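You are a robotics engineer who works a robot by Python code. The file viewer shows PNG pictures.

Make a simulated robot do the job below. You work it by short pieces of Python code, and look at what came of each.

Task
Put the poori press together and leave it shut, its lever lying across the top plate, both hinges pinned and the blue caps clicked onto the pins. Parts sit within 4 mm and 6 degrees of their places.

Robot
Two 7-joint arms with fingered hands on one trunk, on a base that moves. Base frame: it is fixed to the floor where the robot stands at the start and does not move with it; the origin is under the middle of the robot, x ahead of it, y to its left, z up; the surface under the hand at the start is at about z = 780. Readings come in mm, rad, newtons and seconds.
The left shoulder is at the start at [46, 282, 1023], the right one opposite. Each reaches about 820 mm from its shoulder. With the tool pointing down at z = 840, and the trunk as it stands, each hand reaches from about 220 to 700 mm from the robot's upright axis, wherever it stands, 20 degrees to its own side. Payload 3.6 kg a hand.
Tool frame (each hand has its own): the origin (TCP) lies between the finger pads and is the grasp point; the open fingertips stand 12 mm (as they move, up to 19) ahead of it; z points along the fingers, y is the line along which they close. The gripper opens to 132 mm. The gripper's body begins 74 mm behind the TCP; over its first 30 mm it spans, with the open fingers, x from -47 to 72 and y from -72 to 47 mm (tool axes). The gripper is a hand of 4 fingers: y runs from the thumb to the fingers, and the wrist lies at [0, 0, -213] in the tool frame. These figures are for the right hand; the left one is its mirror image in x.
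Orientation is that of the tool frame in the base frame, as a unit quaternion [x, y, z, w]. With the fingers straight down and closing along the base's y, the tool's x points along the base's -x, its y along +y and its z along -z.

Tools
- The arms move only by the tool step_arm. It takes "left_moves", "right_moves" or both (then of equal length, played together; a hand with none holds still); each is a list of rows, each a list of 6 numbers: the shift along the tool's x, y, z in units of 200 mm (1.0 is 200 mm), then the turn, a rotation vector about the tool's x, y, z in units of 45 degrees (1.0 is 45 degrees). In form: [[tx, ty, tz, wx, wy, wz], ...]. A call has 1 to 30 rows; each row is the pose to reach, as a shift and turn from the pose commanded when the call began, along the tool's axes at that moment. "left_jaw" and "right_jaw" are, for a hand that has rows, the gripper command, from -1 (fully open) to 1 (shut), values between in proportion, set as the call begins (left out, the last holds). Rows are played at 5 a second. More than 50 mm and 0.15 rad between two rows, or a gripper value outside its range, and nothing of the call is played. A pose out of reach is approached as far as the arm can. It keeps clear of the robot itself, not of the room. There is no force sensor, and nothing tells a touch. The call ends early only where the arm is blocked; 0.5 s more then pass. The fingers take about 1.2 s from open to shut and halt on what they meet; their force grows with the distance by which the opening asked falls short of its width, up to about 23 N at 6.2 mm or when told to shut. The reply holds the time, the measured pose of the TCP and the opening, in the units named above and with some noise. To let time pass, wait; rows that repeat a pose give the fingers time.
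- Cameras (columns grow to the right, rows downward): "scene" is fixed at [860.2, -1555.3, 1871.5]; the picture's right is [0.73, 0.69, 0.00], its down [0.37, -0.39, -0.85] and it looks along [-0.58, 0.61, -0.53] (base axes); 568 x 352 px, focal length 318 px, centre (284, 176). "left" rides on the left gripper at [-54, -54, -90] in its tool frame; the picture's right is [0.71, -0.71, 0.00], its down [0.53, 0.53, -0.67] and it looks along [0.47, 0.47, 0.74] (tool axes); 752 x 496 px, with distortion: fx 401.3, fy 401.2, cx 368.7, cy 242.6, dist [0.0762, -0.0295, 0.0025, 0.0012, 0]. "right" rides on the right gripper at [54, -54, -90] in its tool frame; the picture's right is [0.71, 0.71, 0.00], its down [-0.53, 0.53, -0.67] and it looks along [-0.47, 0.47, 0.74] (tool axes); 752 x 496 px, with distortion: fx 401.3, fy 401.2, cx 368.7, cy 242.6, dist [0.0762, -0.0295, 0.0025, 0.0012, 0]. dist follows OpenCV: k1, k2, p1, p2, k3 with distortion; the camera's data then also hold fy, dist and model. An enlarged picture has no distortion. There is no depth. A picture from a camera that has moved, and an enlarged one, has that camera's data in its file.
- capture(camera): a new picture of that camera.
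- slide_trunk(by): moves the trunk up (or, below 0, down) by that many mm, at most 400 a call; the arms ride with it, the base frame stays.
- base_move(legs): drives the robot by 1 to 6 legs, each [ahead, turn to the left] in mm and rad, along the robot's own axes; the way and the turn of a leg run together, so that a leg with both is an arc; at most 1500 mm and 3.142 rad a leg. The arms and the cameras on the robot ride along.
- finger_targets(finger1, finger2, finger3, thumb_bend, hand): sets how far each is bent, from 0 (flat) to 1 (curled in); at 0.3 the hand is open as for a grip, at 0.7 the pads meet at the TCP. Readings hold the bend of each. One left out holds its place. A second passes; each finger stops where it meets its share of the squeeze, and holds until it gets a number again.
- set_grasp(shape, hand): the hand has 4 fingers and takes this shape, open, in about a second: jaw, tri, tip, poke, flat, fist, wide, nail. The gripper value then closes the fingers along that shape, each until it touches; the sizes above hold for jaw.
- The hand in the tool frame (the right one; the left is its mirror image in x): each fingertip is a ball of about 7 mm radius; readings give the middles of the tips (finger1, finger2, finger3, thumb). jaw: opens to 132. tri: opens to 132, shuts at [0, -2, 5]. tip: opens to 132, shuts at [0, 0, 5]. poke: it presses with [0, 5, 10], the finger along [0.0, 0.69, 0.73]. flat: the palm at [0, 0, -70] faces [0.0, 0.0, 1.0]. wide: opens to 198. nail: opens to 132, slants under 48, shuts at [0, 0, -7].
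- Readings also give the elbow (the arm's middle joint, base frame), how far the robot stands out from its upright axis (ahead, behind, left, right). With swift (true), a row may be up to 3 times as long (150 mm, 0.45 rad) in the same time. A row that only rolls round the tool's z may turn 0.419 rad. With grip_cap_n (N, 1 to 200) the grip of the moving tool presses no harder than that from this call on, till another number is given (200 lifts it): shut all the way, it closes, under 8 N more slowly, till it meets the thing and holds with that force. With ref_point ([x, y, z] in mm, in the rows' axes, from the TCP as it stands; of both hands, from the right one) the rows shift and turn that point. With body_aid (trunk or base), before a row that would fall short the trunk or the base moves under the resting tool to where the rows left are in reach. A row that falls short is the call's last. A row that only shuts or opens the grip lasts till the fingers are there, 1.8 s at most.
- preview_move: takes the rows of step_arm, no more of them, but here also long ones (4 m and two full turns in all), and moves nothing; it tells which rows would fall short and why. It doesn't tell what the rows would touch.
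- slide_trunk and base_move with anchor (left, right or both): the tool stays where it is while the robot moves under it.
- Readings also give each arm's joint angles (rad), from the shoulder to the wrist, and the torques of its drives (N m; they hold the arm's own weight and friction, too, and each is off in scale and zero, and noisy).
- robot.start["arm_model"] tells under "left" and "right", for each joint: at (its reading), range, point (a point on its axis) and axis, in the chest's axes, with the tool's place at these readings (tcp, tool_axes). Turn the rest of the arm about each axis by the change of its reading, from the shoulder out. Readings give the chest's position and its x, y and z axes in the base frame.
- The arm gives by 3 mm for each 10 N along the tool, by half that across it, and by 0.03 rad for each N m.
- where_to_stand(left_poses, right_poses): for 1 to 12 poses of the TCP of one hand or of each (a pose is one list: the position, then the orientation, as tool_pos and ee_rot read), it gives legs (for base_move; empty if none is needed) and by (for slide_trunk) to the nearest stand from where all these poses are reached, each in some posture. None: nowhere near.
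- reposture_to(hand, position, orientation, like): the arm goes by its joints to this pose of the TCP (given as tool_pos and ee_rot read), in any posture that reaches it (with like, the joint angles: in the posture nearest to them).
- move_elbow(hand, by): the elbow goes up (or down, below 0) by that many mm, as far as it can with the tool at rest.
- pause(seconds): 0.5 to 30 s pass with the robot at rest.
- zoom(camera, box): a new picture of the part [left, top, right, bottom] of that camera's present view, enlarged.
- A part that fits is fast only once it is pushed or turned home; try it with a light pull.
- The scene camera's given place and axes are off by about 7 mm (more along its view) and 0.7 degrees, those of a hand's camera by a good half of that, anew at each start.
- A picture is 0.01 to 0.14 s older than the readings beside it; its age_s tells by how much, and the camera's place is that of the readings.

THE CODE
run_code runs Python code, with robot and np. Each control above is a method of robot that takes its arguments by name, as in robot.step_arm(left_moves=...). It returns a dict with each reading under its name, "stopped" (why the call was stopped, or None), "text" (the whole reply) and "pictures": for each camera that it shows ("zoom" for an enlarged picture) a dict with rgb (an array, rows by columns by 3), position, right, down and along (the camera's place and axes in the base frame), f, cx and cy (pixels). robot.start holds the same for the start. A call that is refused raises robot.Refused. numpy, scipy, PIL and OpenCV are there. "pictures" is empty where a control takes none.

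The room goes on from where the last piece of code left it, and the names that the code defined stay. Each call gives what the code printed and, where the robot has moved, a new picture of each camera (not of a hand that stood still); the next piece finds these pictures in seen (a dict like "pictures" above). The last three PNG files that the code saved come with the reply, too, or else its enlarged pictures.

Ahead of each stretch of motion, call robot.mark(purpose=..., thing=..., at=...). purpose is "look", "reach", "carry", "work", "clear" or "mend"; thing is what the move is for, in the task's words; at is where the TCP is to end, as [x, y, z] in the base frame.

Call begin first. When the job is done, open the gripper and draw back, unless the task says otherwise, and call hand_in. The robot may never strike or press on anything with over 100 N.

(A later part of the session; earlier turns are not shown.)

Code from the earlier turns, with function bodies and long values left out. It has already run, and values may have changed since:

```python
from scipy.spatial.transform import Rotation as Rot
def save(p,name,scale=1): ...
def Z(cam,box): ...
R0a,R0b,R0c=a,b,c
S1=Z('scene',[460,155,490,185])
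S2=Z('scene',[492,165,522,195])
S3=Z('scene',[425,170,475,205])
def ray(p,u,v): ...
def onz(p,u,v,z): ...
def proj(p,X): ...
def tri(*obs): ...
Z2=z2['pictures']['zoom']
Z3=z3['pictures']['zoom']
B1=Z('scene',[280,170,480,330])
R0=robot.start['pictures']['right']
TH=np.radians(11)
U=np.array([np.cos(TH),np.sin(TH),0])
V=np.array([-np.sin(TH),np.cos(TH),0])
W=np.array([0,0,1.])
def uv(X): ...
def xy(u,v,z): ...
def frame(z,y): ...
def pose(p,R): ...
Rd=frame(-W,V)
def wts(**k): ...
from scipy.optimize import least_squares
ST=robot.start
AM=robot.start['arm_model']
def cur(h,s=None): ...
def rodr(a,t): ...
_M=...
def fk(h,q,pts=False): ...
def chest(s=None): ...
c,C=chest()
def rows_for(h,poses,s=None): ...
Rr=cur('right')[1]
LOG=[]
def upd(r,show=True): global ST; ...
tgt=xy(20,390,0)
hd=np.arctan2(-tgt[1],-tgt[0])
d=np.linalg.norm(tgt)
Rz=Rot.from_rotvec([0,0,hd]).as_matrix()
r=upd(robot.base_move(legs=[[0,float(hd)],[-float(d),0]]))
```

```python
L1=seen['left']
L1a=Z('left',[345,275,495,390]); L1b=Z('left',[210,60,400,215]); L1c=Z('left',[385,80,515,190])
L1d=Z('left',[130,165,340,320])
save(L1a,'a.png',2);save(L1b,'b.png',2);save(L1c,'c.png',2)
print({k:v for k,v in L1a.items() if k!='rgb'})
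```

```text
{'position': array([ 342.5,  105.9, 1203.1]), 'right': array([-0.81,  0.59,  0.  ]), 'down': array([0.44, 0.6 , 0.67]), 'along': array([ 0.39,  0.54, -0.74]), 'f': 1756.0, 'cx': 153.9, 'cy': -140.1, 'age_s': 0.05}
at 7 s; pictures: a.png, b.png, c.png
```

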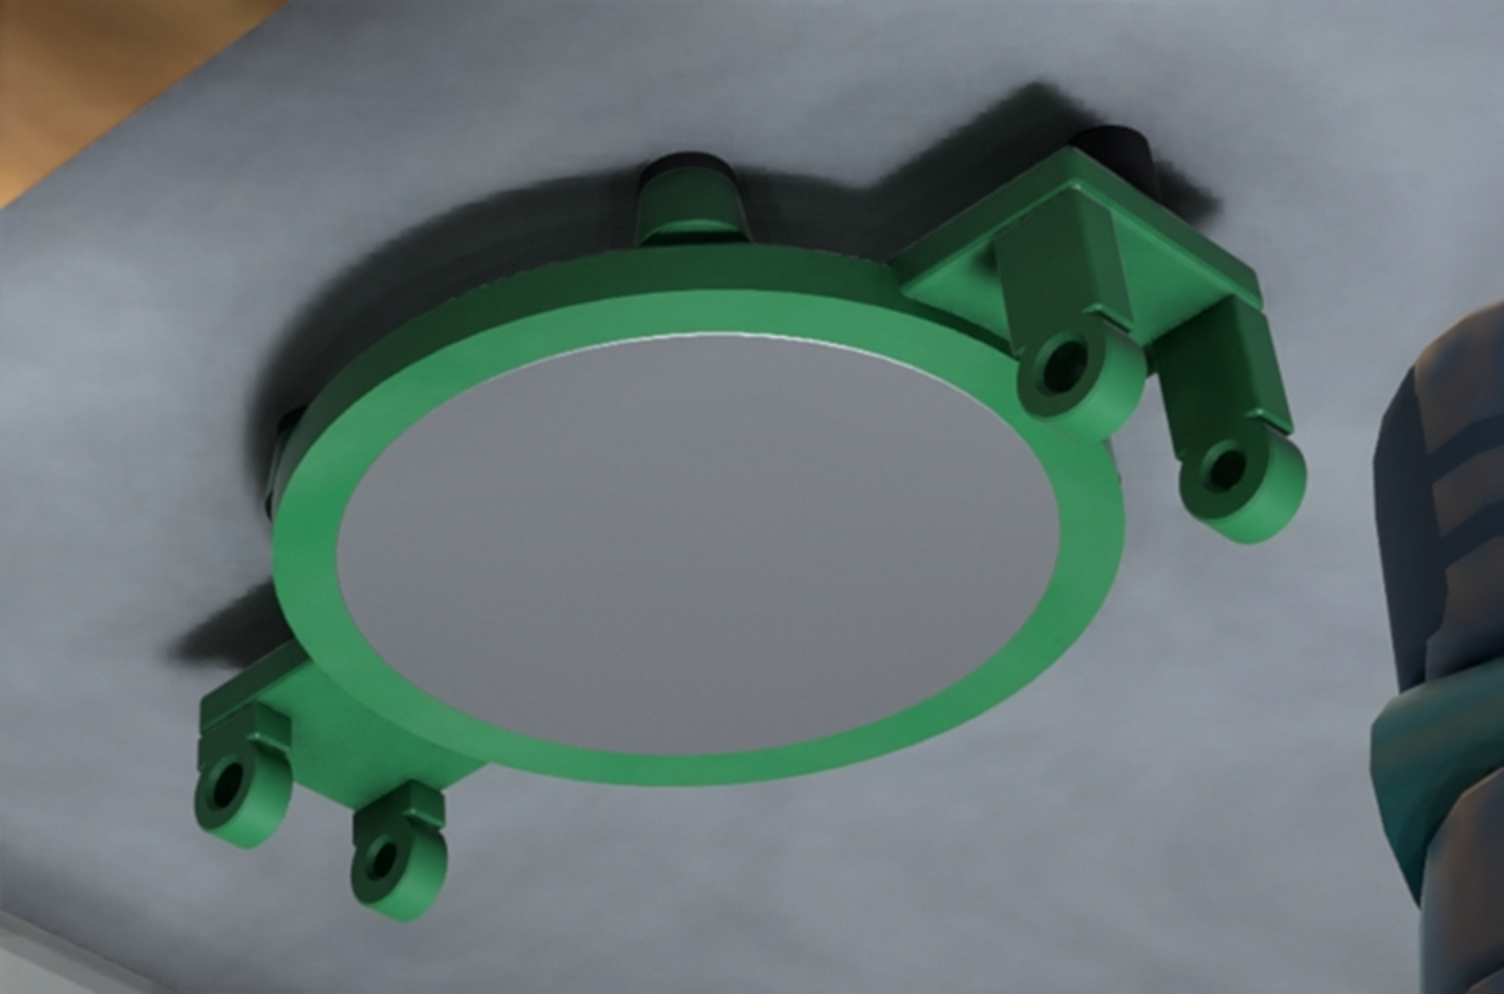

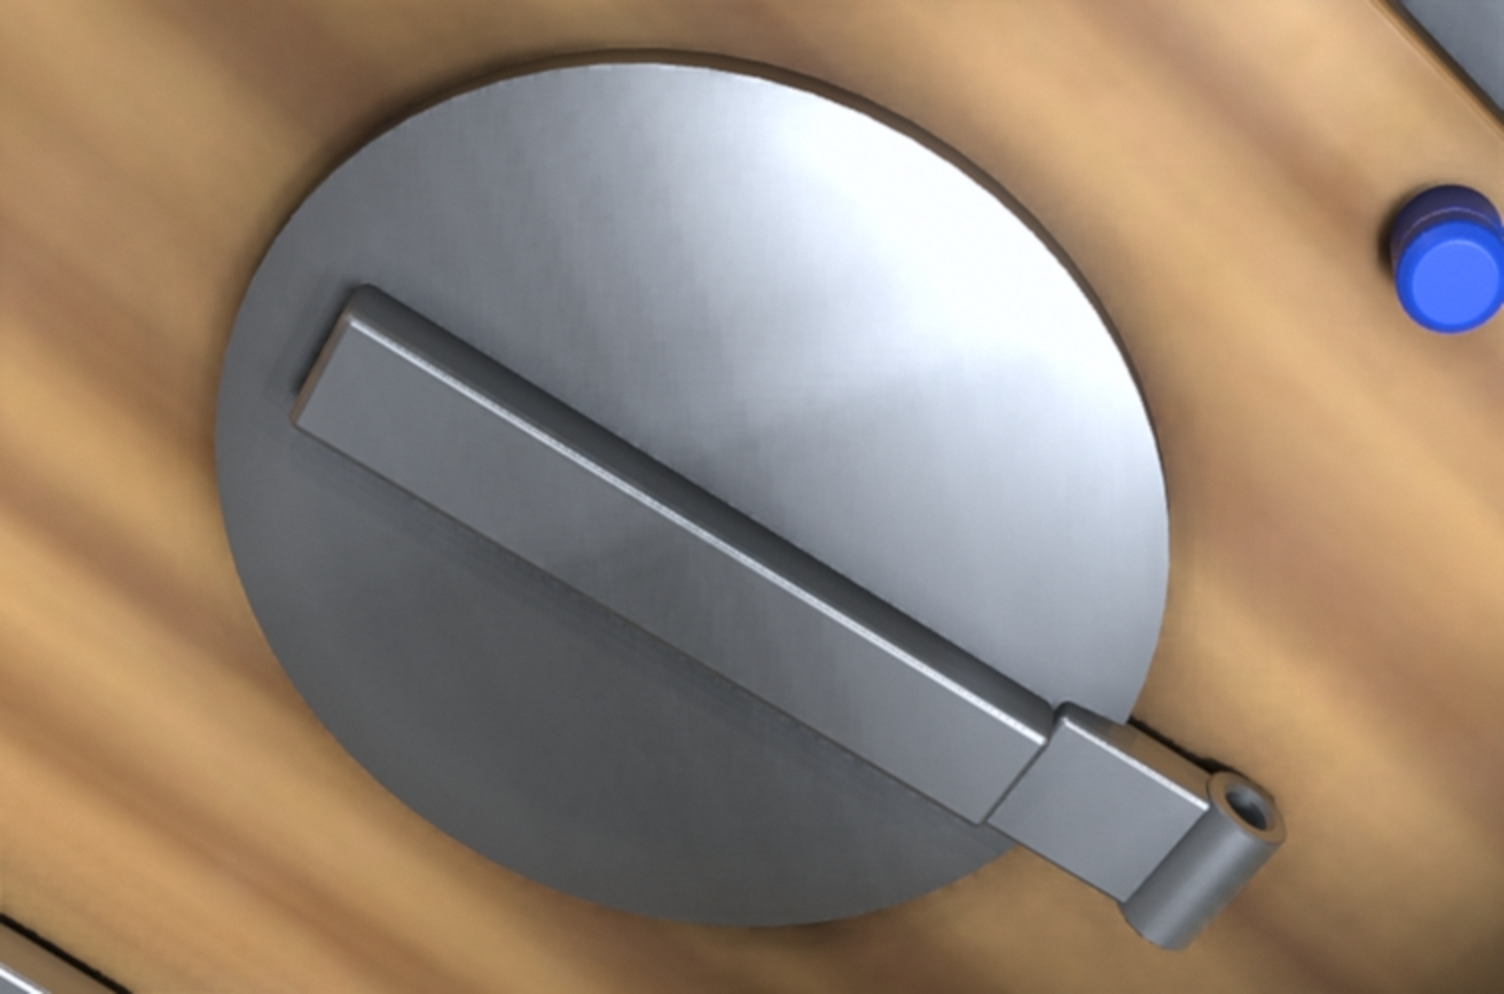

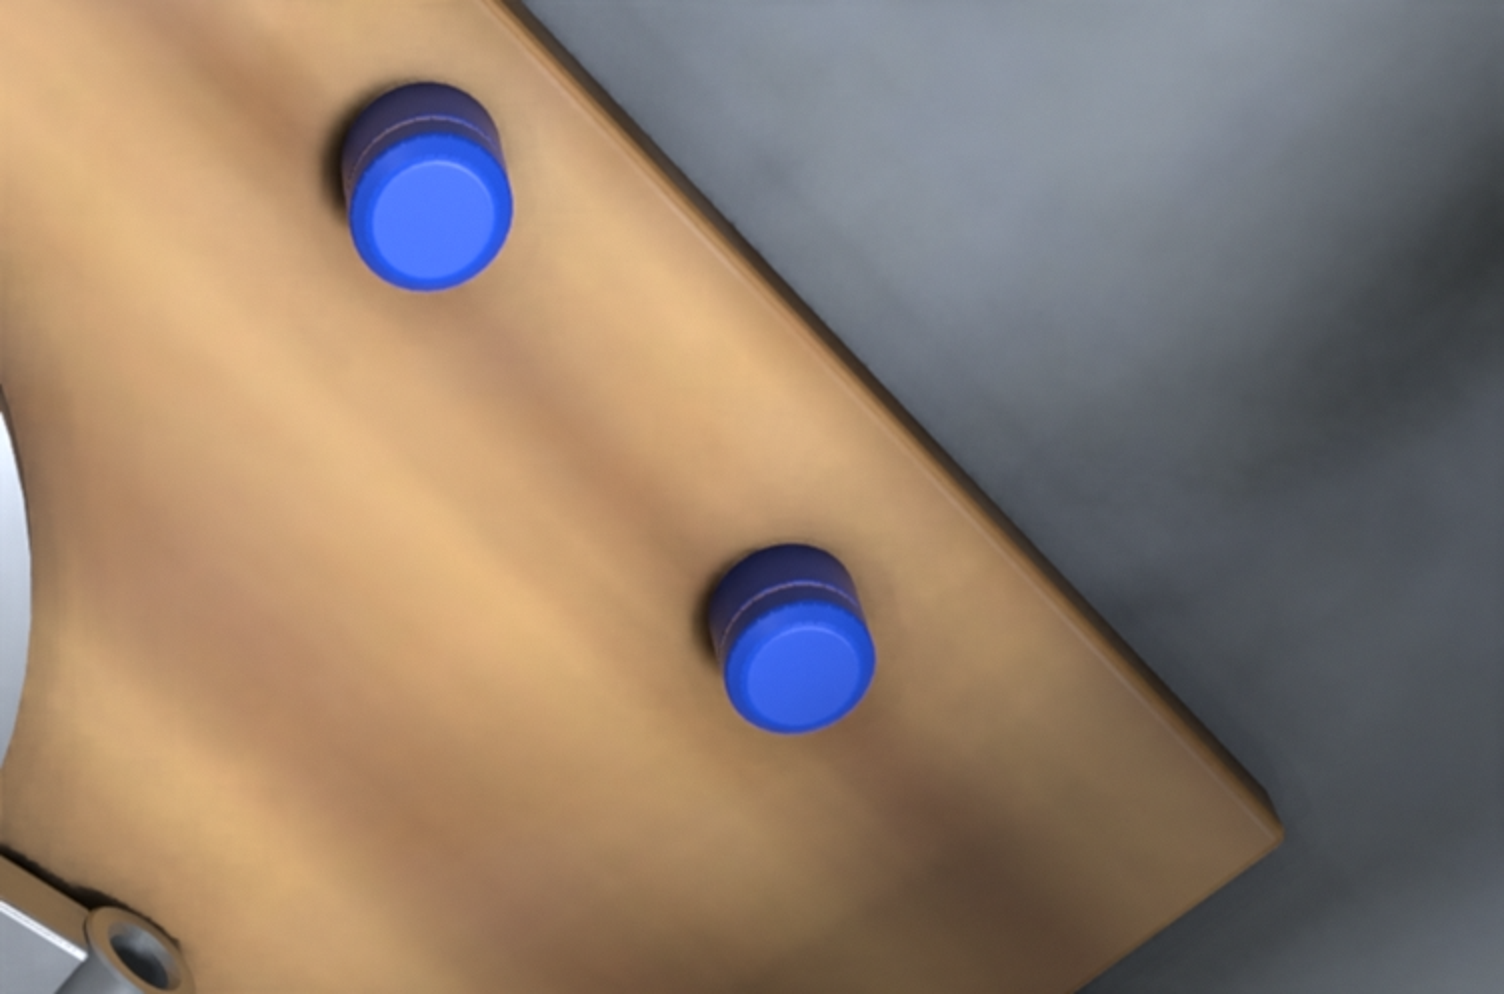

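```python
# observations: (point, picture, cam, view id, stand id, u, v, sigma px)
OBS=[]
def ob(n,p,cam,view,u,v,s=1.0): OBS.append((n,p,cam,view,u,v,s))
def obs(p,cam,view,d,k=1,s=1.0):
    for n,(u,v) in d.items(): ob(n,p,cam,view,u/k,v/k,s)
obs(L1c,'left','L1',dict(cap1=(433,220),cap2=(800,677),bc1=(1283,835)),2)
obs(L1b,'left','L1',dict(riba=(352,319),ribb=(297,424),ribc=(1045,742),ribd=(980,824),ptube=(1246,806),neck=(1207,807),neck2=(1124,902)),2)
obs(L1a,'left','L1',dict(tn=(1062,367),tf=(1224,467),ln=(224,787),lf=(380,862)),2)
obs(L1,'left','L1',dict(ltube=(277,256),bc2=(318,310)),1,0.8)
obs(R0b,'right','R0',dict(cap1=(671,126),riba=(113,217),ribb=(86,262),ribc=(453,345),ribd=(418,381),ptube=(546,349),neck=(529,356),neck2=(483,398)))
obs(R0c,'right','R0',dict(ltube=(677,345)))
obs(R0,'right','R0',dict(bc2=(423,397)),1,0.8)
obs(R0a,'right','R0',dict(p1tip=(544,251),p2tip=(428,435)),1,2)
obs(S3,'scene','S',dict(cap1=(298,263),cap2=(373,165),riba=(660,572),ribb=(747,590),bc1=(332,85),ribc=(673,343),ribd=(755,360)),2,1.5)
obs(S1,'scene','S',dict(tn=(532,305),tf=(547,240)),2,1.5)
obs(S2,'scene','S',dict(ln=(658,348),lf=(660,277),bc2=(442,633)),2,1.5)
obs(Z3,'scene','S',dict(p1tip=(171,173),p2tip=(249,199)),1,1.5)
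def corr(p,dc,dv=None):
    # dc: 6 numbers in the camera's own axes (mm, rad); dv: 6 numbers in base axes
    M=np.stack([p['right'],p['down'],p['along']],1).astype(float)
    uu,_,vt=np.linalg.svd(M);M=uu@vt
    pos=np.array(p['position'],float)+M@dc[:3];M=M@Rot.from_rotvec(dc[3:]).as_matrix()
    if dv is not None: pos=pos+dv[:3];M=Rot.from_rotvec(dv[3:]).as_matrix()@M
    q={k:v for k,v in p.items()};q.update(position=pos,right=M[:,0],down=M[:,1],along=M[:,2]);return q
def BA(OBS,viewsig={},extra=None,verbose=True):
    names=sorted({o[0] for o in OBS if len({x[3] for x in OBS if x[0]==o[0]})>1})
    O=[o for o in OBS if o[0] in names];views=sorted({o[3] for o in O});cams=['left','right','scene']
    X0=np.array([tri(*[(o[1],o[4],o[5]) for o in O if o[0]==n])[0] for n in names])
    def un(x):
        return dict(zip(names,x[:3*len(names)].reshape(-1,3))),dict(zip(cams,x[3*len(names):3*len(names)+18].reshape(3,6)*[1,1,1,.001,.001,.001])),dict(zip(views,x[3*len(names)+18:].reshape(-1,6)*[1,1,1,.001,.001,.001]))
    def f(x):
        P,Cc,Vv=un(x);r=[];cache={}
        for n,p,cam,view,u,v,s in O:
            if id(p) not in cache: cache[id(p)]=corr(p,Cc[cam],Vv[view])
            r+=list((proj(cache[id(p)],P[n])-[u,v])/s)
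        for c in cams: r+=list(Cc[c]/(np.array([4,4,8,.008,.008,.008]) if c=='scene' else np.array([2.5,2.5,3,.005,.005,.005])))
        for v in views:
            a,b=viewsig.get(v,(0.4,0.001));r+=list(Vv[v]/np.array([a,a,min(a,0.5),min(b,.0012),min(b,.0012),b]))
        if extra: r+=list(extra(P,Cc))
        return np.array(r)
    s=least_squares(f,np.r_[X0.ravel(),np.zeros(18+6*len(views))],loss='soft_l1',f_scale=2)
    P,Cc,Vv=un(s.x)
    if verbose:
        for n in names: print(n,uv(P[n]))
        for c in cams: print(c,Cc[c][:3],np.degrees(Cc[c][3:]))
        rr=s.fun[:2*len(O)].reshape(-1,2);print('rms',np.sqrt((rr**2).mean()),[(o[0],o[3],r.round(1).tolist()) for o,r in zip(O,rr) if np.abs(r).max()>2.5])
    return P,Cc,Vv
def ex(P,Cc):
    return [(P['cap1'][2]-P['cap2'][2])/.2,(P['bc1'][2]-P['bc2'][2])/.3,(P['riba'][2]-P['ribc'][2])/.3,(P['ribb'][2]-P['ribd'][2])/.3,(P['riba'][2]-P['ribb'][2])/.3,(P['tn'][2]-P['tf'][2])/.2,(P['ln'][2]-P['lf'][2])/.2,(P['p1tip'][2]-P['p2tip'][2])/.3]
P,CAL,Vv=BA(OBS,dict(R0=(3,0.005),S=(3,0.005)),ex)
print(Vv)
```

```text
bc1 [435.4  334.13 790.13]
bc2 [794.2  329.37 790.14]
cap1 [450.69 186.05 806.37]
cap2 [459.23 260.66 806.39]
lf [826.   491.72 824.17]
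ln [826.76 449.72 824.17]
ltube [719.91 204.24 807.66]
neck [547.07 224.24 807.93]
neck2 [573.3  227.75 807.27]
p1tip [497.97 -35.71 804.14]
p2tip [578.04 -37.33 804.14]
ptube [544.39 231.63 802.98]
riba [568.56  62.71 814.41]
ribb [589.7   65.73 814.43]
ribc [553.17 191.44 814.44]
ribd [574.08 194.31 814.43]
tf [614.7  488.28 841.1 ]
tn [615.93 446.57 841.11]
left [-0.65 -0.17  2.44] [ 0.04 -0.16 -0.21]
right [ 0.38  0.47 -2.09] [0.28 0.12 0.11]
scene [-1.14 -0.06  1.22] [ 0.24 -0.18 -0.56]
rms 0.4103389283695058 []
{'L1': array([ 0.03,  0.01, -0.03, -0.  , -0.  ,  0.  ]), 'R0': array([-0.97, -0.2 ,  0.05, -0.  ,  0.  , -0.  ]), 'S': array([-0.58, -0.32, -0.  ,  0.  , -0.  ,  0.  ])}
at 7 s; pictures: none, as the robot has not moved
```

```python
def cc(p,cam,view=None): return corr(p,CAL[cam],Vv.get(view))
def onplane(p,u,v,X,n):
    o,d=ray(p,u,v);return o+d*((X-o)@n)/(d@n)
def circfit(items,n,c0,r0,fixd=None):
    n=np.array(n,float)
    def f(x):
        r=[]
        for p,pts in items:
            for u,v in pts: r.append(np.linalg.norm(onplane(p,u,v,x[:3],n)-x[:3])-x[3])
        if fixd is not None: r.append((x[:3]@n-fixd)*10)
        return r
    s=least_squares(f,np.r_[c0,r0]);return s.x[:3],s.x[3],np.round(s.fun,1)
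h2=lambda L:[(u/2,v/2) for u,v in L]
La,Lb,Lc=cc(L1a,'left','L1'),cc(L1b,'left','L1'),cc(L1c,'left','L1')
Ra,Rb,Rc=cc(R0a,'right','R0'),cc(R0b,'right','R0'),cc(R0c,'right','R0')
s1,s2,s3,z2c=[cc(p,'scene','S') for p in (S1,S2,S3,Z2)]
c,r,e=circfit([(La,h2([(336,555),(1060,530),(720,334),(680,755)])),(s1,h2([(662,402),(800,336),(1060,598)])),(s2,h2([(480,295),(335,362),(50,101)]))],W,xy(720,475,810),60);print('steel',uv(c),r,e);zd=c[2]
c,r,e=circfit([(La,h2([(273,545),(1125,520),(725,289),(675,786)])),(s1,h2([(612,395),(790,315)])),(s2,h2([(532,305),(40,80),(350,388)]))],W,xy(720,475,810),70);print('green',uv(c),r,e)
c,r,e=circfit([(Lb,h2([(216,440),(1169,560),(635,64),(755,926)])),(Rb,[(37,265),(511,238),(295,83),(245,422)])],W,xy(570,130,800),70);print('plate',uv(c),r,e);PC=c
print('rib foot',uv(tri((Lb,367/2,283/2),(Rb,113,192))[0]))
print('cap top', circfit([(Lc,h2([(351,213),(513,208),(428,291),(436,133)]))],W,P['cap1'],9,fixd=804.5)[:2], circfit([(Lc,h2([(372,222),(494,218),(431,278),(435,160)]))],W,P['cap1'],9,fixd=806.4)[:2])
ax=(P['tf']-P['tn']+P['lf']-P['ln']);ax/=np.linalg.norm(ax);print('hinge axis',uv(ax), 'press dir',uv(P['ln']-P['tn']))
for n,pts in dict(ear=[(1017,385),(1105,350),(1048,417),(1072,318)],cham=[(1035,372),(1087,355),(1052,393),(1072,335)],hole=[(1045,373),(1084,358),(1056,390),(1073,342)]).items():
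    c,r,e=circfit([(La,h2(pts))],ax,P['tn'],9,fixd=P['tn']@ax);print(n,uv(c),r,e)
# post corners
for n,(u,v) in dict(post_out=(1102,305),post_in=(1133,324),post2_in=(1260,408),post2_out=(1292,427),lpost_out=(255,735),lpost_in=(290,751),lpost2_in=(410,808),lpost2_out=(444,824)).items():
    print(n,[uv(onz(La,u/2,v/2,z)) for z in ((834,836) if n[0]=='p' else (817,819))])
# tube of plate
t=P['ribb']-P['riba']+P['ribd']-P['ribc'];rd=P['ribc']-P['riba']+P['ribd']-P['ribb'];rd[2]=0;rd/=np.linalg.norm(rd);t=np.cross(rd,W);print('rib dir',uv(rd),np.degrees(np.arctan2(*uv(rd)[[1,0]])))
c,r,e=circfit([(Lb,h2([(1208,785),(1284,828),(1228,770),(1268,842)]))],t,P['ptube'],7,fixd=P['ptube']@t);print('tube',uv(c),r,e)
print('tube end rel centre',(P['ptube']-PC)@rd,(P['ptube']-PC)@t,'rib',[((P[k]-PC)@rd,(P[k]-PC)@t) for k in ('riba','ribb','ribc','ribd','neck','neck2')])
# pins
for nm,pts in dict(p1=dict(headA=(284,95),headB=(341,124),step=(475,208),tip=(545,251),hw1=(325,77),hw2=(297,143),sw1=(400,149),sw2=(389,172),tw1=(515,224),tw2=(506,242),rest=(440,190)),p2=dict(headA=(190,316),headB=(243,342),step=(365,401),tip=(430,436),rest=(334,386))).items():
    print(nm,{k:uv(onz(Ra,u,v,802)).round(1).tolist() for k,(u,v) in pts.items()})
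save(L1d,'a.png',2)
```

```text
steel [721.51 475.02 811.77] 67.757308991958 [ 0.4  0.5  0.   0.4  0.1 -0.5  0.3 -0.1 -0.8 -0.3]
green [721.5  475.05 811.45] 79.8216446647638 [ 0.4  0.5  0.1  0.4  0.2 -0.6 -0.  -0.4 -0.7]
plate [570.86 128.17 800.83] 79.78352332191876 [ 0.2 -0.  -0.   0.  -0.1  0.1 -0.1 -0.1]
rib foot [568.02  62.1  803.24]
cap top (array([406.92, 268.77, 804.5 ]), np.float64(9.016305520169354)) (array([406.9, 268.7, 806.4]), np.float64(6.743568938290411))
hinge axis [-0.02  1.   -0.  ] press dir [210.83   3.16 -16.94]
ear [616.26 446.57 841.06] 9.014554059131367 [ 0.2  0.2 -0.2 -0.2 -0. ]
cham [616.09 446.57 840.45] 5.323953401972469 [ 0.1  0.2 -0.1 -0.1 -0. ]
hole [615.48 446.55 841.25] 4.184268037967724 [-0.1 -0.1  0.1  0.1 -0. ]
post_out [array([606.16, 446.58, 834.  ]), array([604.81, 444.36, 836.  ])]
post_in [array([605.79, 454.28, 834.  ]), array([604.44, 452.02, 836.  ])]
post2_in [array([605.28, 488.12, 834.  ]), array([603.93, 485.67, 836.  ])]
post2_out [array([604.77, 496.43, 834.  ]), array([603.43, 493.93, 836.  ])]
lpost_out [array([817.33, 449.31, 817.  ]), array([814.93, 447.18, 819.  ])]
lpost_in [array([816.84, 458.31, 817.  ]), array([814.45, 456.13, 819.  ])]
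lpost2_in [array([815.72, 490.5 , 817.  ]), array([813.33, 488.15, 819.  ])]
lpost2_out [array([815.35, 499.81, 817.  ]), array([812.97, 497.41, 819.  ])]
rib dir [-0.12  0.99  0.  ] 96.87084810856781
tube [544.38 231.7  802.67] 8.865412569332213 [-0.1 -0.1  0.1  0.1 -0. ]
tube end rel centre 105.8872613486026 -13.90607621351204 rib [(np.float64(-64.7121247797578), np.float64(-10.118453647001333)), (np.float64(-64.24750445705702), np.float64(11.233439917720009)), (np.float64(64.92659410999889), np.float64(-9.995098262515288)), (np.float64(65.27367780567391), np.float64(11.110084533233964)), (np.float64(98.22809227103524), np.float64(-12.129276767389646)), (np.float64(98.56763256979343), np.float64(14.335242576547403))]
p1 {'headA': [498.0, -113.8, 802.0], 'headB': [496.9, -98.4, 802.0], 'step': [498.3, -58.0, 802.0], 'tip': [498.8, -35.2, 802.0], 'hw1': [487.5, -106.3, 802.0], 'hw2': [508.6, -106.6, 802.0], 'sw1': [494.4, -82.5, 802.0], 'sw2': [502.1, -82.5, 802.0], 'tw1': [496.2, -46.3, 802.0], 'tw2': [502.7, -46.0, 802.0], 'rest': [499.0, -68.5, 802.0]}
p2 {'headA': [578.8, -116.0, 802.0], 'headB': [578.8, -99.6, 802.0], 'step': [578.5, -59.7, 802.0], 'tip': [579.6, -36.3, 802.0], 'rest': [578.6, -70.2, 802.0]}
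at 7 s; pictures: a.png
```

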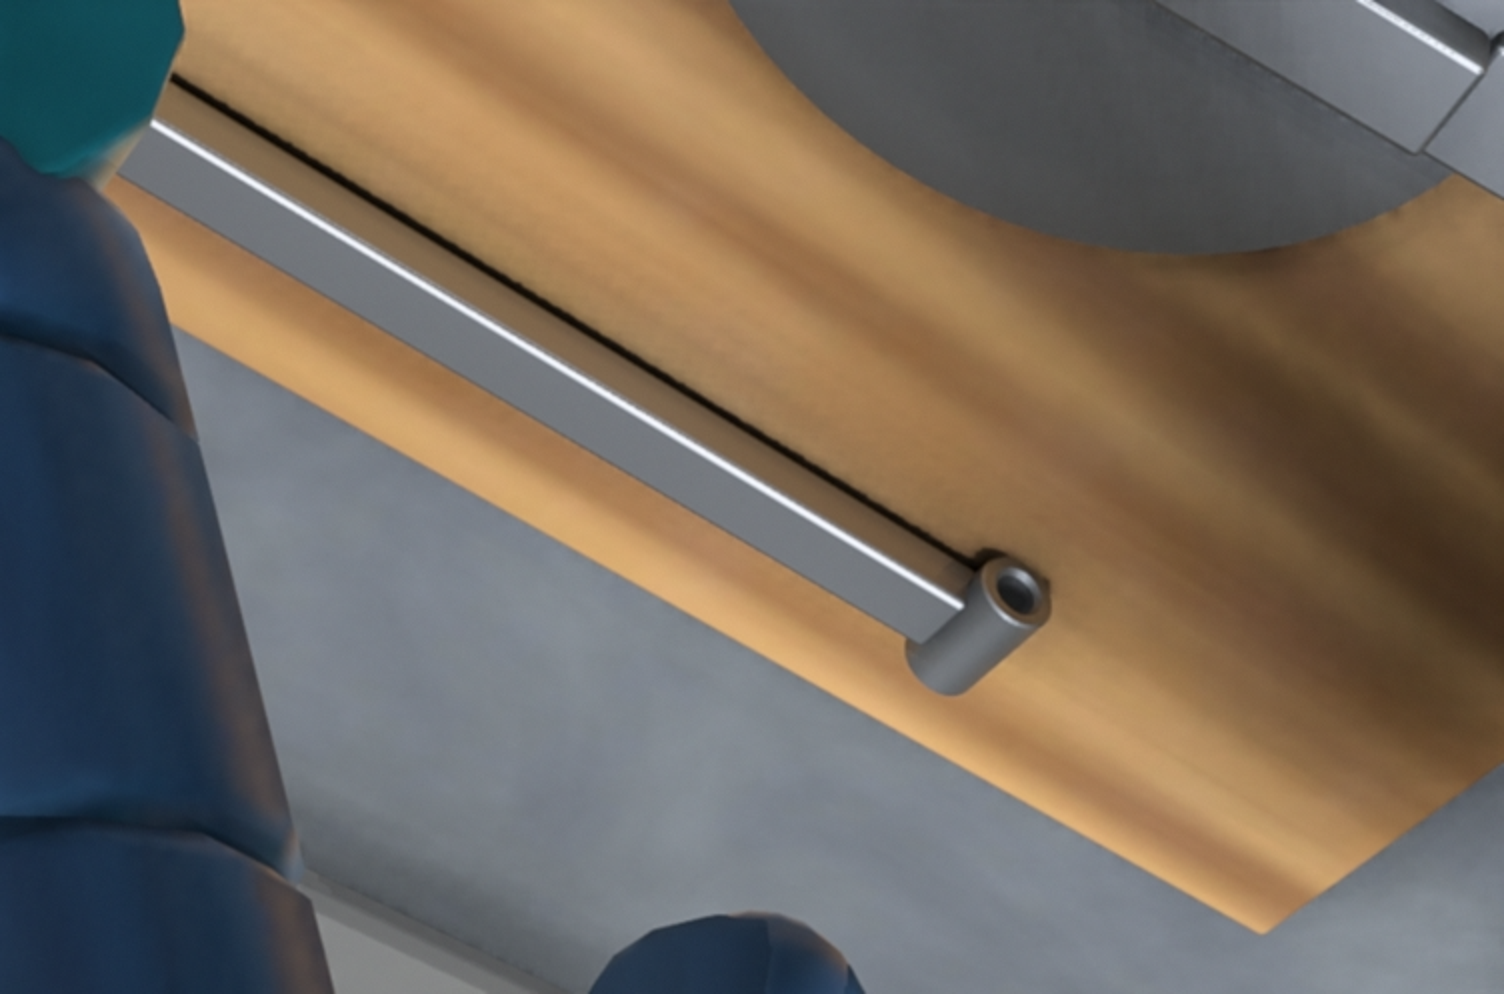

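```python
from scipy.interpolate import CubicSpline, PchipInterpolator
from scipy.spatial.transform import Slerp
CMD={}
def G(w): return float(np.clip(1-w/66.,-1,1))
def path(p0,R0,wps,step=35.,rstep=0.12,minrows=1,round_=0.35):
    # dense polyline through the waypoints, corners rounded, eased at both ends
    ps=[p0]+[np.array(w[0],float) for w in wps];Rs=Rot.from_matrix([R0]+[w[1] for w in wps])
    seg=[max(np.linalg.norm(ps[i+1]-ps[i])/step,(Rs[i].inv()*Rs[i+1]).magnitude()/rstep,1e-3) for i in range(len(wps))]
    s=np.r_[0,np.cumsum(seg)];T=s[-1]
    n=max(minrows,int(np.ceil(T*1.15+0.5)) if T>1 else 1)
    t=np.arange(1,n+1)/n
    if n>=4:
        a=min(0.25,1.5/n);vm=1/(1-a)
        t=np.where(t<a,vm*t*t/(2*a),np.where(t>1-a,1-vm*(1-t)**2/(2*a),vm*(t-a/2)))
    ss=np.clip(t*T,0,T);ps=np.array(ps)
    sl=Slerp(s,Rs);lin=lambda x:np.array([np.interp(x,s,ps[:,k]) for k in range(3)])
    out=[]
    for x in ss:
        w=min(round_*3,x,T-x) if len(wps)>1 else 0
        p=np.mean([lin(x+k*w) for k in np.linspace(-1,1,7)],0)
        out.append((p,sl(x).as_matrix()))
    return out
def torows(p0,R0,poses):
    return [[float(x) for x in np.r_[R0.T@(p-p0)/200,Rot.from_matrix(R0.T@R).as_rotvec()/(np.pi/4)]] for p,R in poses]
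def go(h,wps,w=None,base='meas',step=35.,rstep=0.12,minrows=1,hold=0,preview=False,round_=0.35,show=True,**k):
    p0,R0=cur(h) if base=='meas' else CMD[h]
    poses=path(p0,R0,wps,step,rstep,minrows,round_);poses+= [poses[-1]]*hold
    a={h+'_moves':torows(p0,R0,poses)}
    pv=robot.preview_move(**a)['text']
    if preview or 'every row is in reach' not in pv:
        print(len(poses),'rows:',pv)
        return None
    if w is not None: a[h+'_jaw']=G(w)
    r=upd(robot.step_arm(**a,**k),False);CMD[h]=poses[-1];rep(h)
    return r
def rep(h):
    r=ST;p,R=cur(h)
    print('t',r['time'],'stopped',r['stopped'],h,'uv',uv(p),'z',uv(R[:,2]).round(3).tolist(),'y',uv(R[:,1]).round(3).tolist(),'w',r[h+'_grip_width'],'bend',r[h+'_bend'])
    if h in CMD: print('  err',uv(p-CMD[h][0]),np.degrees(uv(Rot.from_matrix(R@CMD[h][1].T).as_rotvec())))
    print('  tips',r[h+'_fingertips'],'\n  q',r[h+'_joint angles'],'tq',r[h+'_joint torques'],'elbow',uv(r[h+'_elbow']),'chest',uv(r['chest position']))
def dirv(deg): a=np.radians(deg);return np.cos(a)*U+np.sin(a)*V
def Rdiag(deg): return frame(-W,dirv(deg-45))   # left hand: camera diagonal (+x,+y) points along deg
print(uv(Rdiag(96.9)@np.array([1,1,0])/2**.5))
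rdv=dirv(96.9); gp=PC+rdv*4+np.cross(rdv,W)*0.4; gp[2]=865
robot.mark(purpose='reach',thing='top plate',at=[float(gp[0]),float(gp[1]),821.])
r=go('left',[(gp,Rdiag(96.9))],w=62)
```

```text
[-0.12  0.99  0.  ]
t 10.3 stopped None left uv [569.15 131.52 867.1 ] z [0.001, -0.003, -1.0] y [0.615, 0.788, -0.001] w 62.7 bend [0.52, 0.52, 0.52, 0.51]
  err [-1.63 -0.67  2.1 ] [-0.15 -0.06  0.14]
  tips [[-36.6, 0.0, 4.6], [0.6, 37.0, 5.0], [36.9, 0.3, 4.4], [0.1, -37.7, 4.5]] 
  q [-0.77, 1.431, 1.018, 2.197, -1.452, 1.724, -0.291] tq [1.22, 7.84, 4.69, -0.55, -0.05, 0.12, 0.08] elbow [ 645.92  409.58 1033.8 ] chest [  55.83  371.06 1020.9 ]
at 10 s; pictures: scene, left
```

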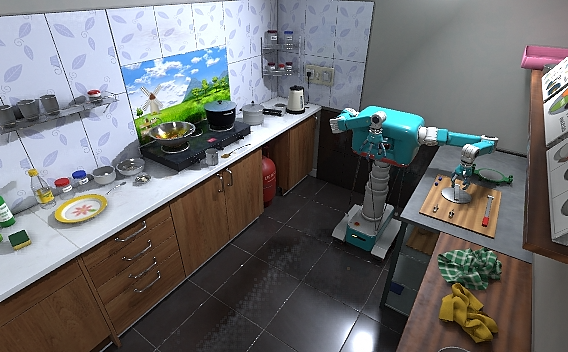

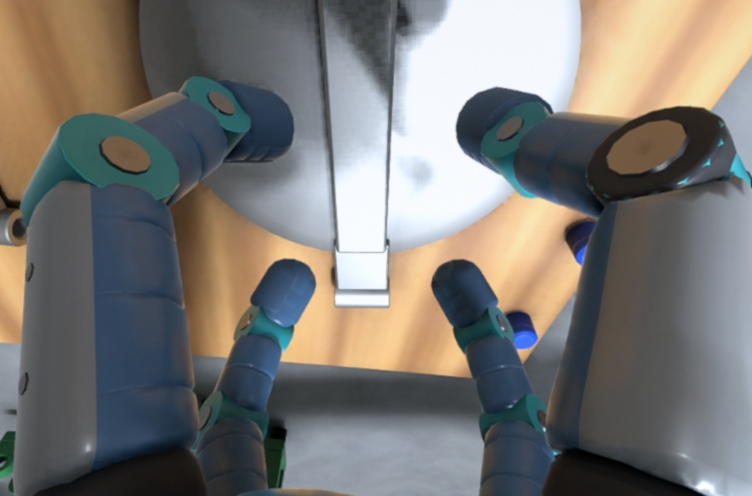

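```python
L2=seen['left'];ST2=ST
L2a=Z('left',[240,160,490,325]);L2b=Z('left',[220,0,530,200]);L2c=Z('left',[440,210,640,390])
save(L2a,'a.png',2);save(L2b,'b.png',2);save(L2c,'c.png',2)
```

```text
at 10 s; pictures: a.png, b.png, c.png
```

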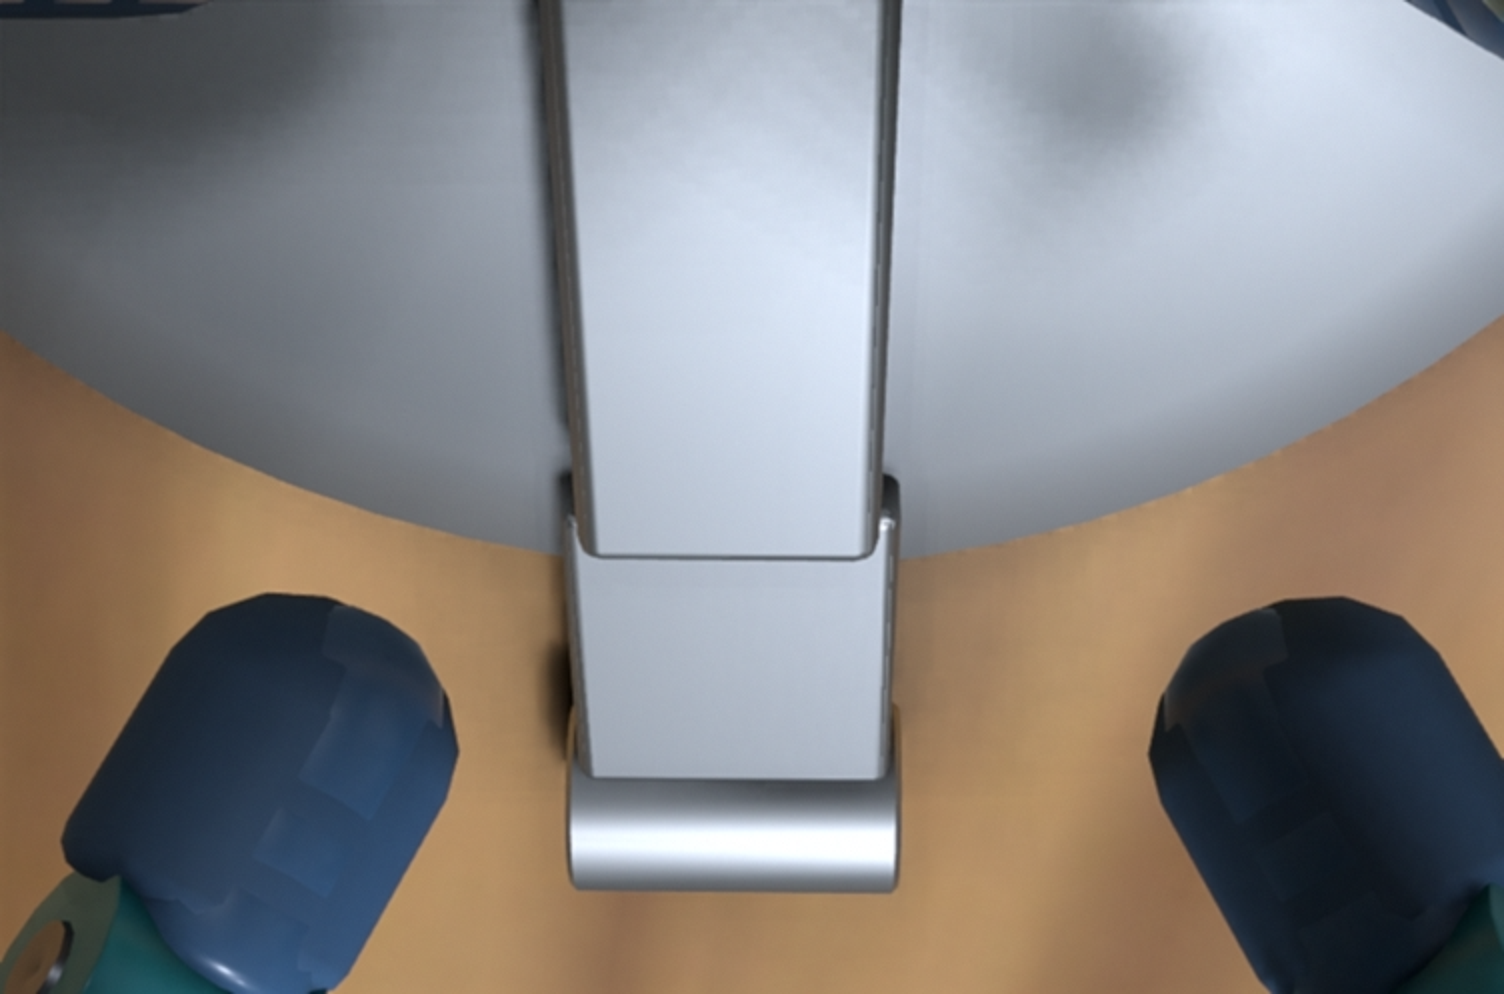

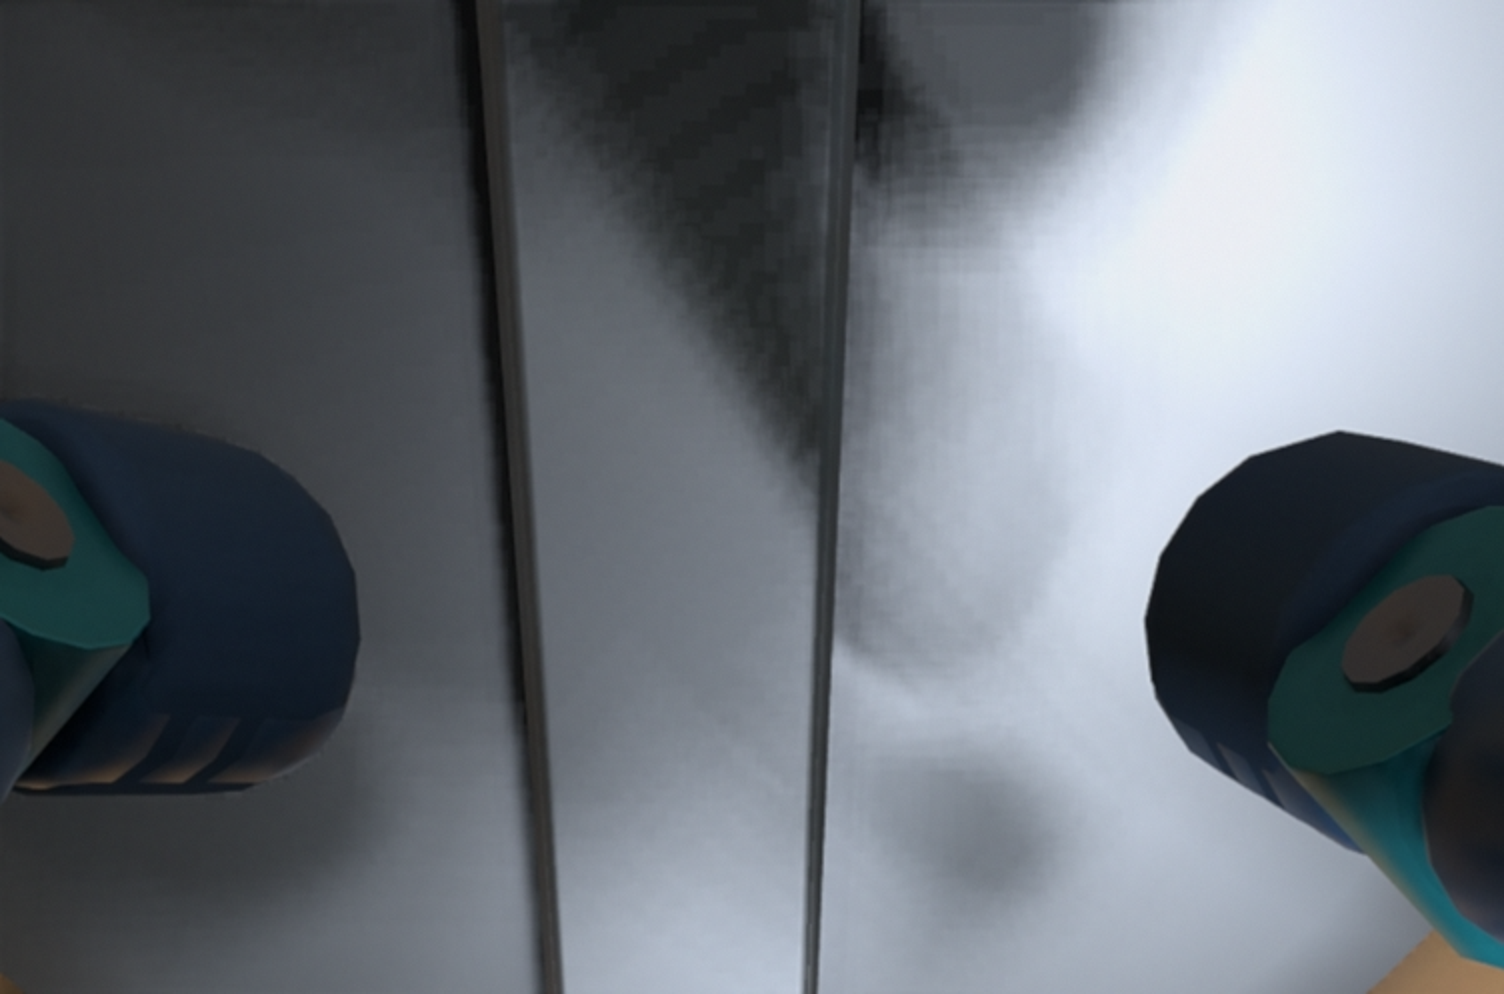

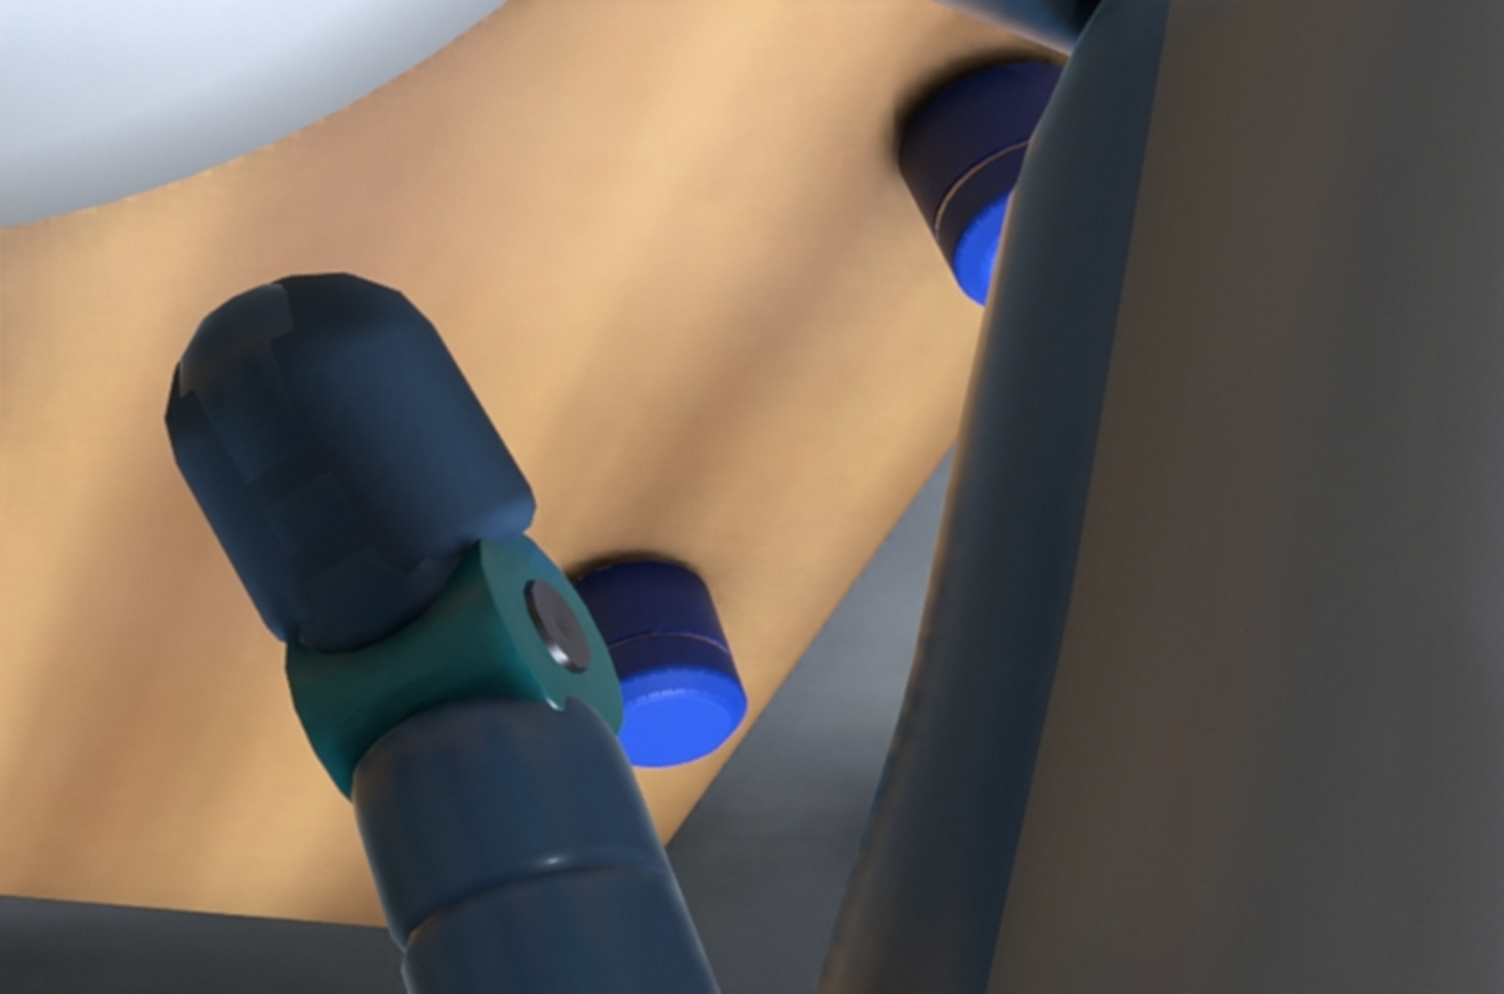

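```python
obs(L2a,'left','L2',dict(ribc=(873,556),ribd=(592,552),neck=(885,779),neck2=(590,776)),2,2)
obs(L2c,'left','L2',dict(cap2=(673,731)),2,2)
p2_,R2_=cur('left',ST2)
def exf(P,Cc):
    a=proj(corr(L2a,Cc['left']),p2_+R2_@np.array([24,24,5.]))[0]-803.5/2
    b=proj(corr(L2b,Cc['left']),p2_+R2_@np.array([-24+.15,-24-.15,5.]))[0]-752.5/2
    return ex(P,Cc)+[a/3,b/3]
P,CAL,Vv=BA(OBS,dict(R0=(3,0.005),S=(3,0.005)),exf);print(Vv)
print(exf(P,CAL))
A=cc(L2a,'left','L2');B=cc(L2b,'left','L2')
def tool(X,s=None,h='left'):
    p,R=cur(h,s);return R.T@(np.array(X)-p)
def td(X,s=None):
    t=tool(X,s);return np.array([(t[0]+t[1])/2**.5,(t[0]-t[1])/2**.5,t[2]])
zt=P['ribc'][2]
for p,u,v in [(B,477,20),(B,860,20),(A,545,20),(A,900,20),(A,578,520),(A,882,520)]: print(td(onz(p,u/2,v/2,zt-1.5)))
for p,u,v in [(A,567,830),(A,902,830)]: print('tube',td(onz(p,u/2,v/2,P['ptube'][2]+6)))
pts=[(2,332),(300,490),(555,553),(910,558),(1200,484),(1500,318)]
c,r,e=circfit([(A,h2(pts)),(cc(L2,'left','L2'),[(140,10),(581,10),(150,90),(570,90)]),(cc(L1b,'left','L1'),h2([(216,440),(1169,560),(635,64),(755,926)]))],W,PC,80);print(uv(c),r,e,td(c));PC=c
```

```text
bc1 [440.62 330.39 791.85]
bc2 [797.19 324.44 791.84]
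cap1 [454.51 184.09 809.03]
cap2 [463.28 257.49 809.11]
lf [829.31 485.35 825.67]
ln [830.04 443.95 825.67]
ltube [724.09 202.04 807.85]
neck [550.93 222.15 809.11]
neck2 [576.96 225.4  808.71]
p1tip [500.91 -35.85 804.62]
p2tip [580.86 -38.03 804.61]
ptube [548.07 229.17 804.64]
riba [571.87  61.83 815.  ]
ribb [593.06  64.71 814.93]
ribc [556.92 189.81 815.14]
ribd [578.29 192.74 814.82]
tf [618.74 482.09 842.24]
tn [619.84 441.14 842.25]
left [1.31 0.48 6.32] [-0.02 -0.87 -0.28]
right [ 0.15  1.68 -1.23] [ 0.34 -0.05  0.23]
scene [ 0.81 -1.42  4.46] [ 0.24 -0.14 -0.41]
rms 0.4938198343317423 []
{'L1': array([ 0.07, -0.17,  0.12,  0.  , -0.  , -0.  ]), 'L2': array([-0.08,  0.13, -0.17, -0.  , -0.  , -0.  ]), 'R0': array([ 0.48,  0.8 ,  0.07, -0.  ,  0.  , -0.  ]), 'S': array([-0.31,  1.  ,  0.01,  0.  , -0.  ,  0.  ])}
[np.float64(-0.40513121086121373), np.float64(0.04809259428005438), np.float64(-0.459943458346288), np.float64(0.370077399428889), np.float64(0.2151844086510361), np.float64(0.036332941281216335), np.float64(0.01812468816638102), np.float64(0.02527144510963808), np.float64(0.14715029085688988), np.float64(0.15143641633242547)]
[-42.45 -17.14  53.59]
[-42.35   6.69  53.58]
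[ 12.7  -17.29  53.44]
[12.66  6.01 53.43]
[ 57.16 -17.84  53.32]
[57.01  5.83 53.3 ]
tube [ 97.71 -21.53  56.21]
tube [97.39  8.6  56.19]
[575.58 127.63 799.92] 79.6837838321971 [ 0.2  0.4  0.   0.1  0.1  0.2 -0.6  0.  -0.3 -1.   0.7 -0.2  0.5 -0.3] [-4.46 -5.86 67.19]
at 10 s; pictures: none, as the robot has not moved
```

```python
m0=(onz(B,477/2,10,zt-1.5)+onz(B,860/2,10,zt-1.5))/2; m1=(onz(A,567/2,415,P['ptube'][2]+6)+onz(A,902/2,415,P['ptube'][2]+6))/2
rdv=m1-m0;rdv[2]=0;rdv/=np.linalg.norm(rdv);ang=np.degrees(np.arctan2(rdv@V,rdv@U));print(ang)
gp=m0+rdv*((PC-m0)@rdv+8);gp[2]=813;print(uv(gp))
Rg=Rdiag(ang)
r=go('left',[(gp+[0,0,25],Rg),(gp,Rg)],step=14)
```

```text
96.52880354968146
[574.37 135.54 813.  ]
t 11.9 stopped None left uv [576.36 137.15 814.5 ] z [0.001, -0.003, -1.0] y [0.623, 0.782, -0.001] w 62.9 bend [0.52, 0.52, 0.52, 0.51]
  err [1.99 1.6  1.5 ] [-0.15 -0.06 -0.07]
  tips [[-36.6, 0.0, 4.6], [0.6, 37.0, 5.0], [36.9, 0.3, 4.4], [0.1, -37.7, 4.5]] 
  q [-0.784, 1.391, 0.853, 2.206, -1.576, 1.597, -0.333] tq [-0.14, 7.87, 4.14, -0.12, -0.17, 0.09, 0.08] elbow [ 641.93  417.89 1021.5 ] chest [  55.73  371.08 1020.9 ]
at 12 s; pictures: scene, left
```

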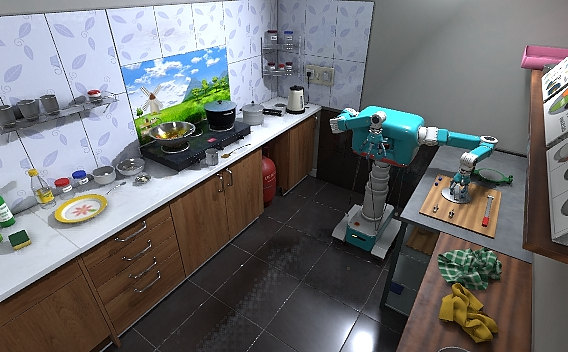

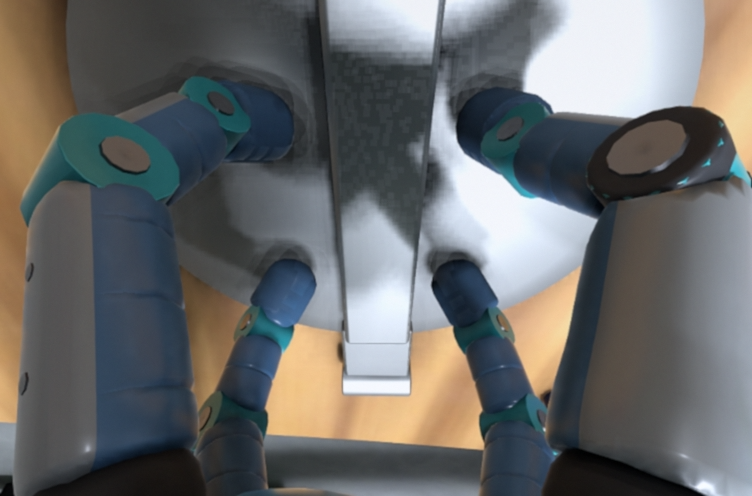

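```python
L3=seen['left'];ST3=ST
L3a=Z('left',[250,240,500,405]);L3b=Z('left',[220,0,530,200])
save(L3a,'a.png',2);save(L3b,'b.png',2)
```

```text
at 12 s; pictures: a.png, b.png
```

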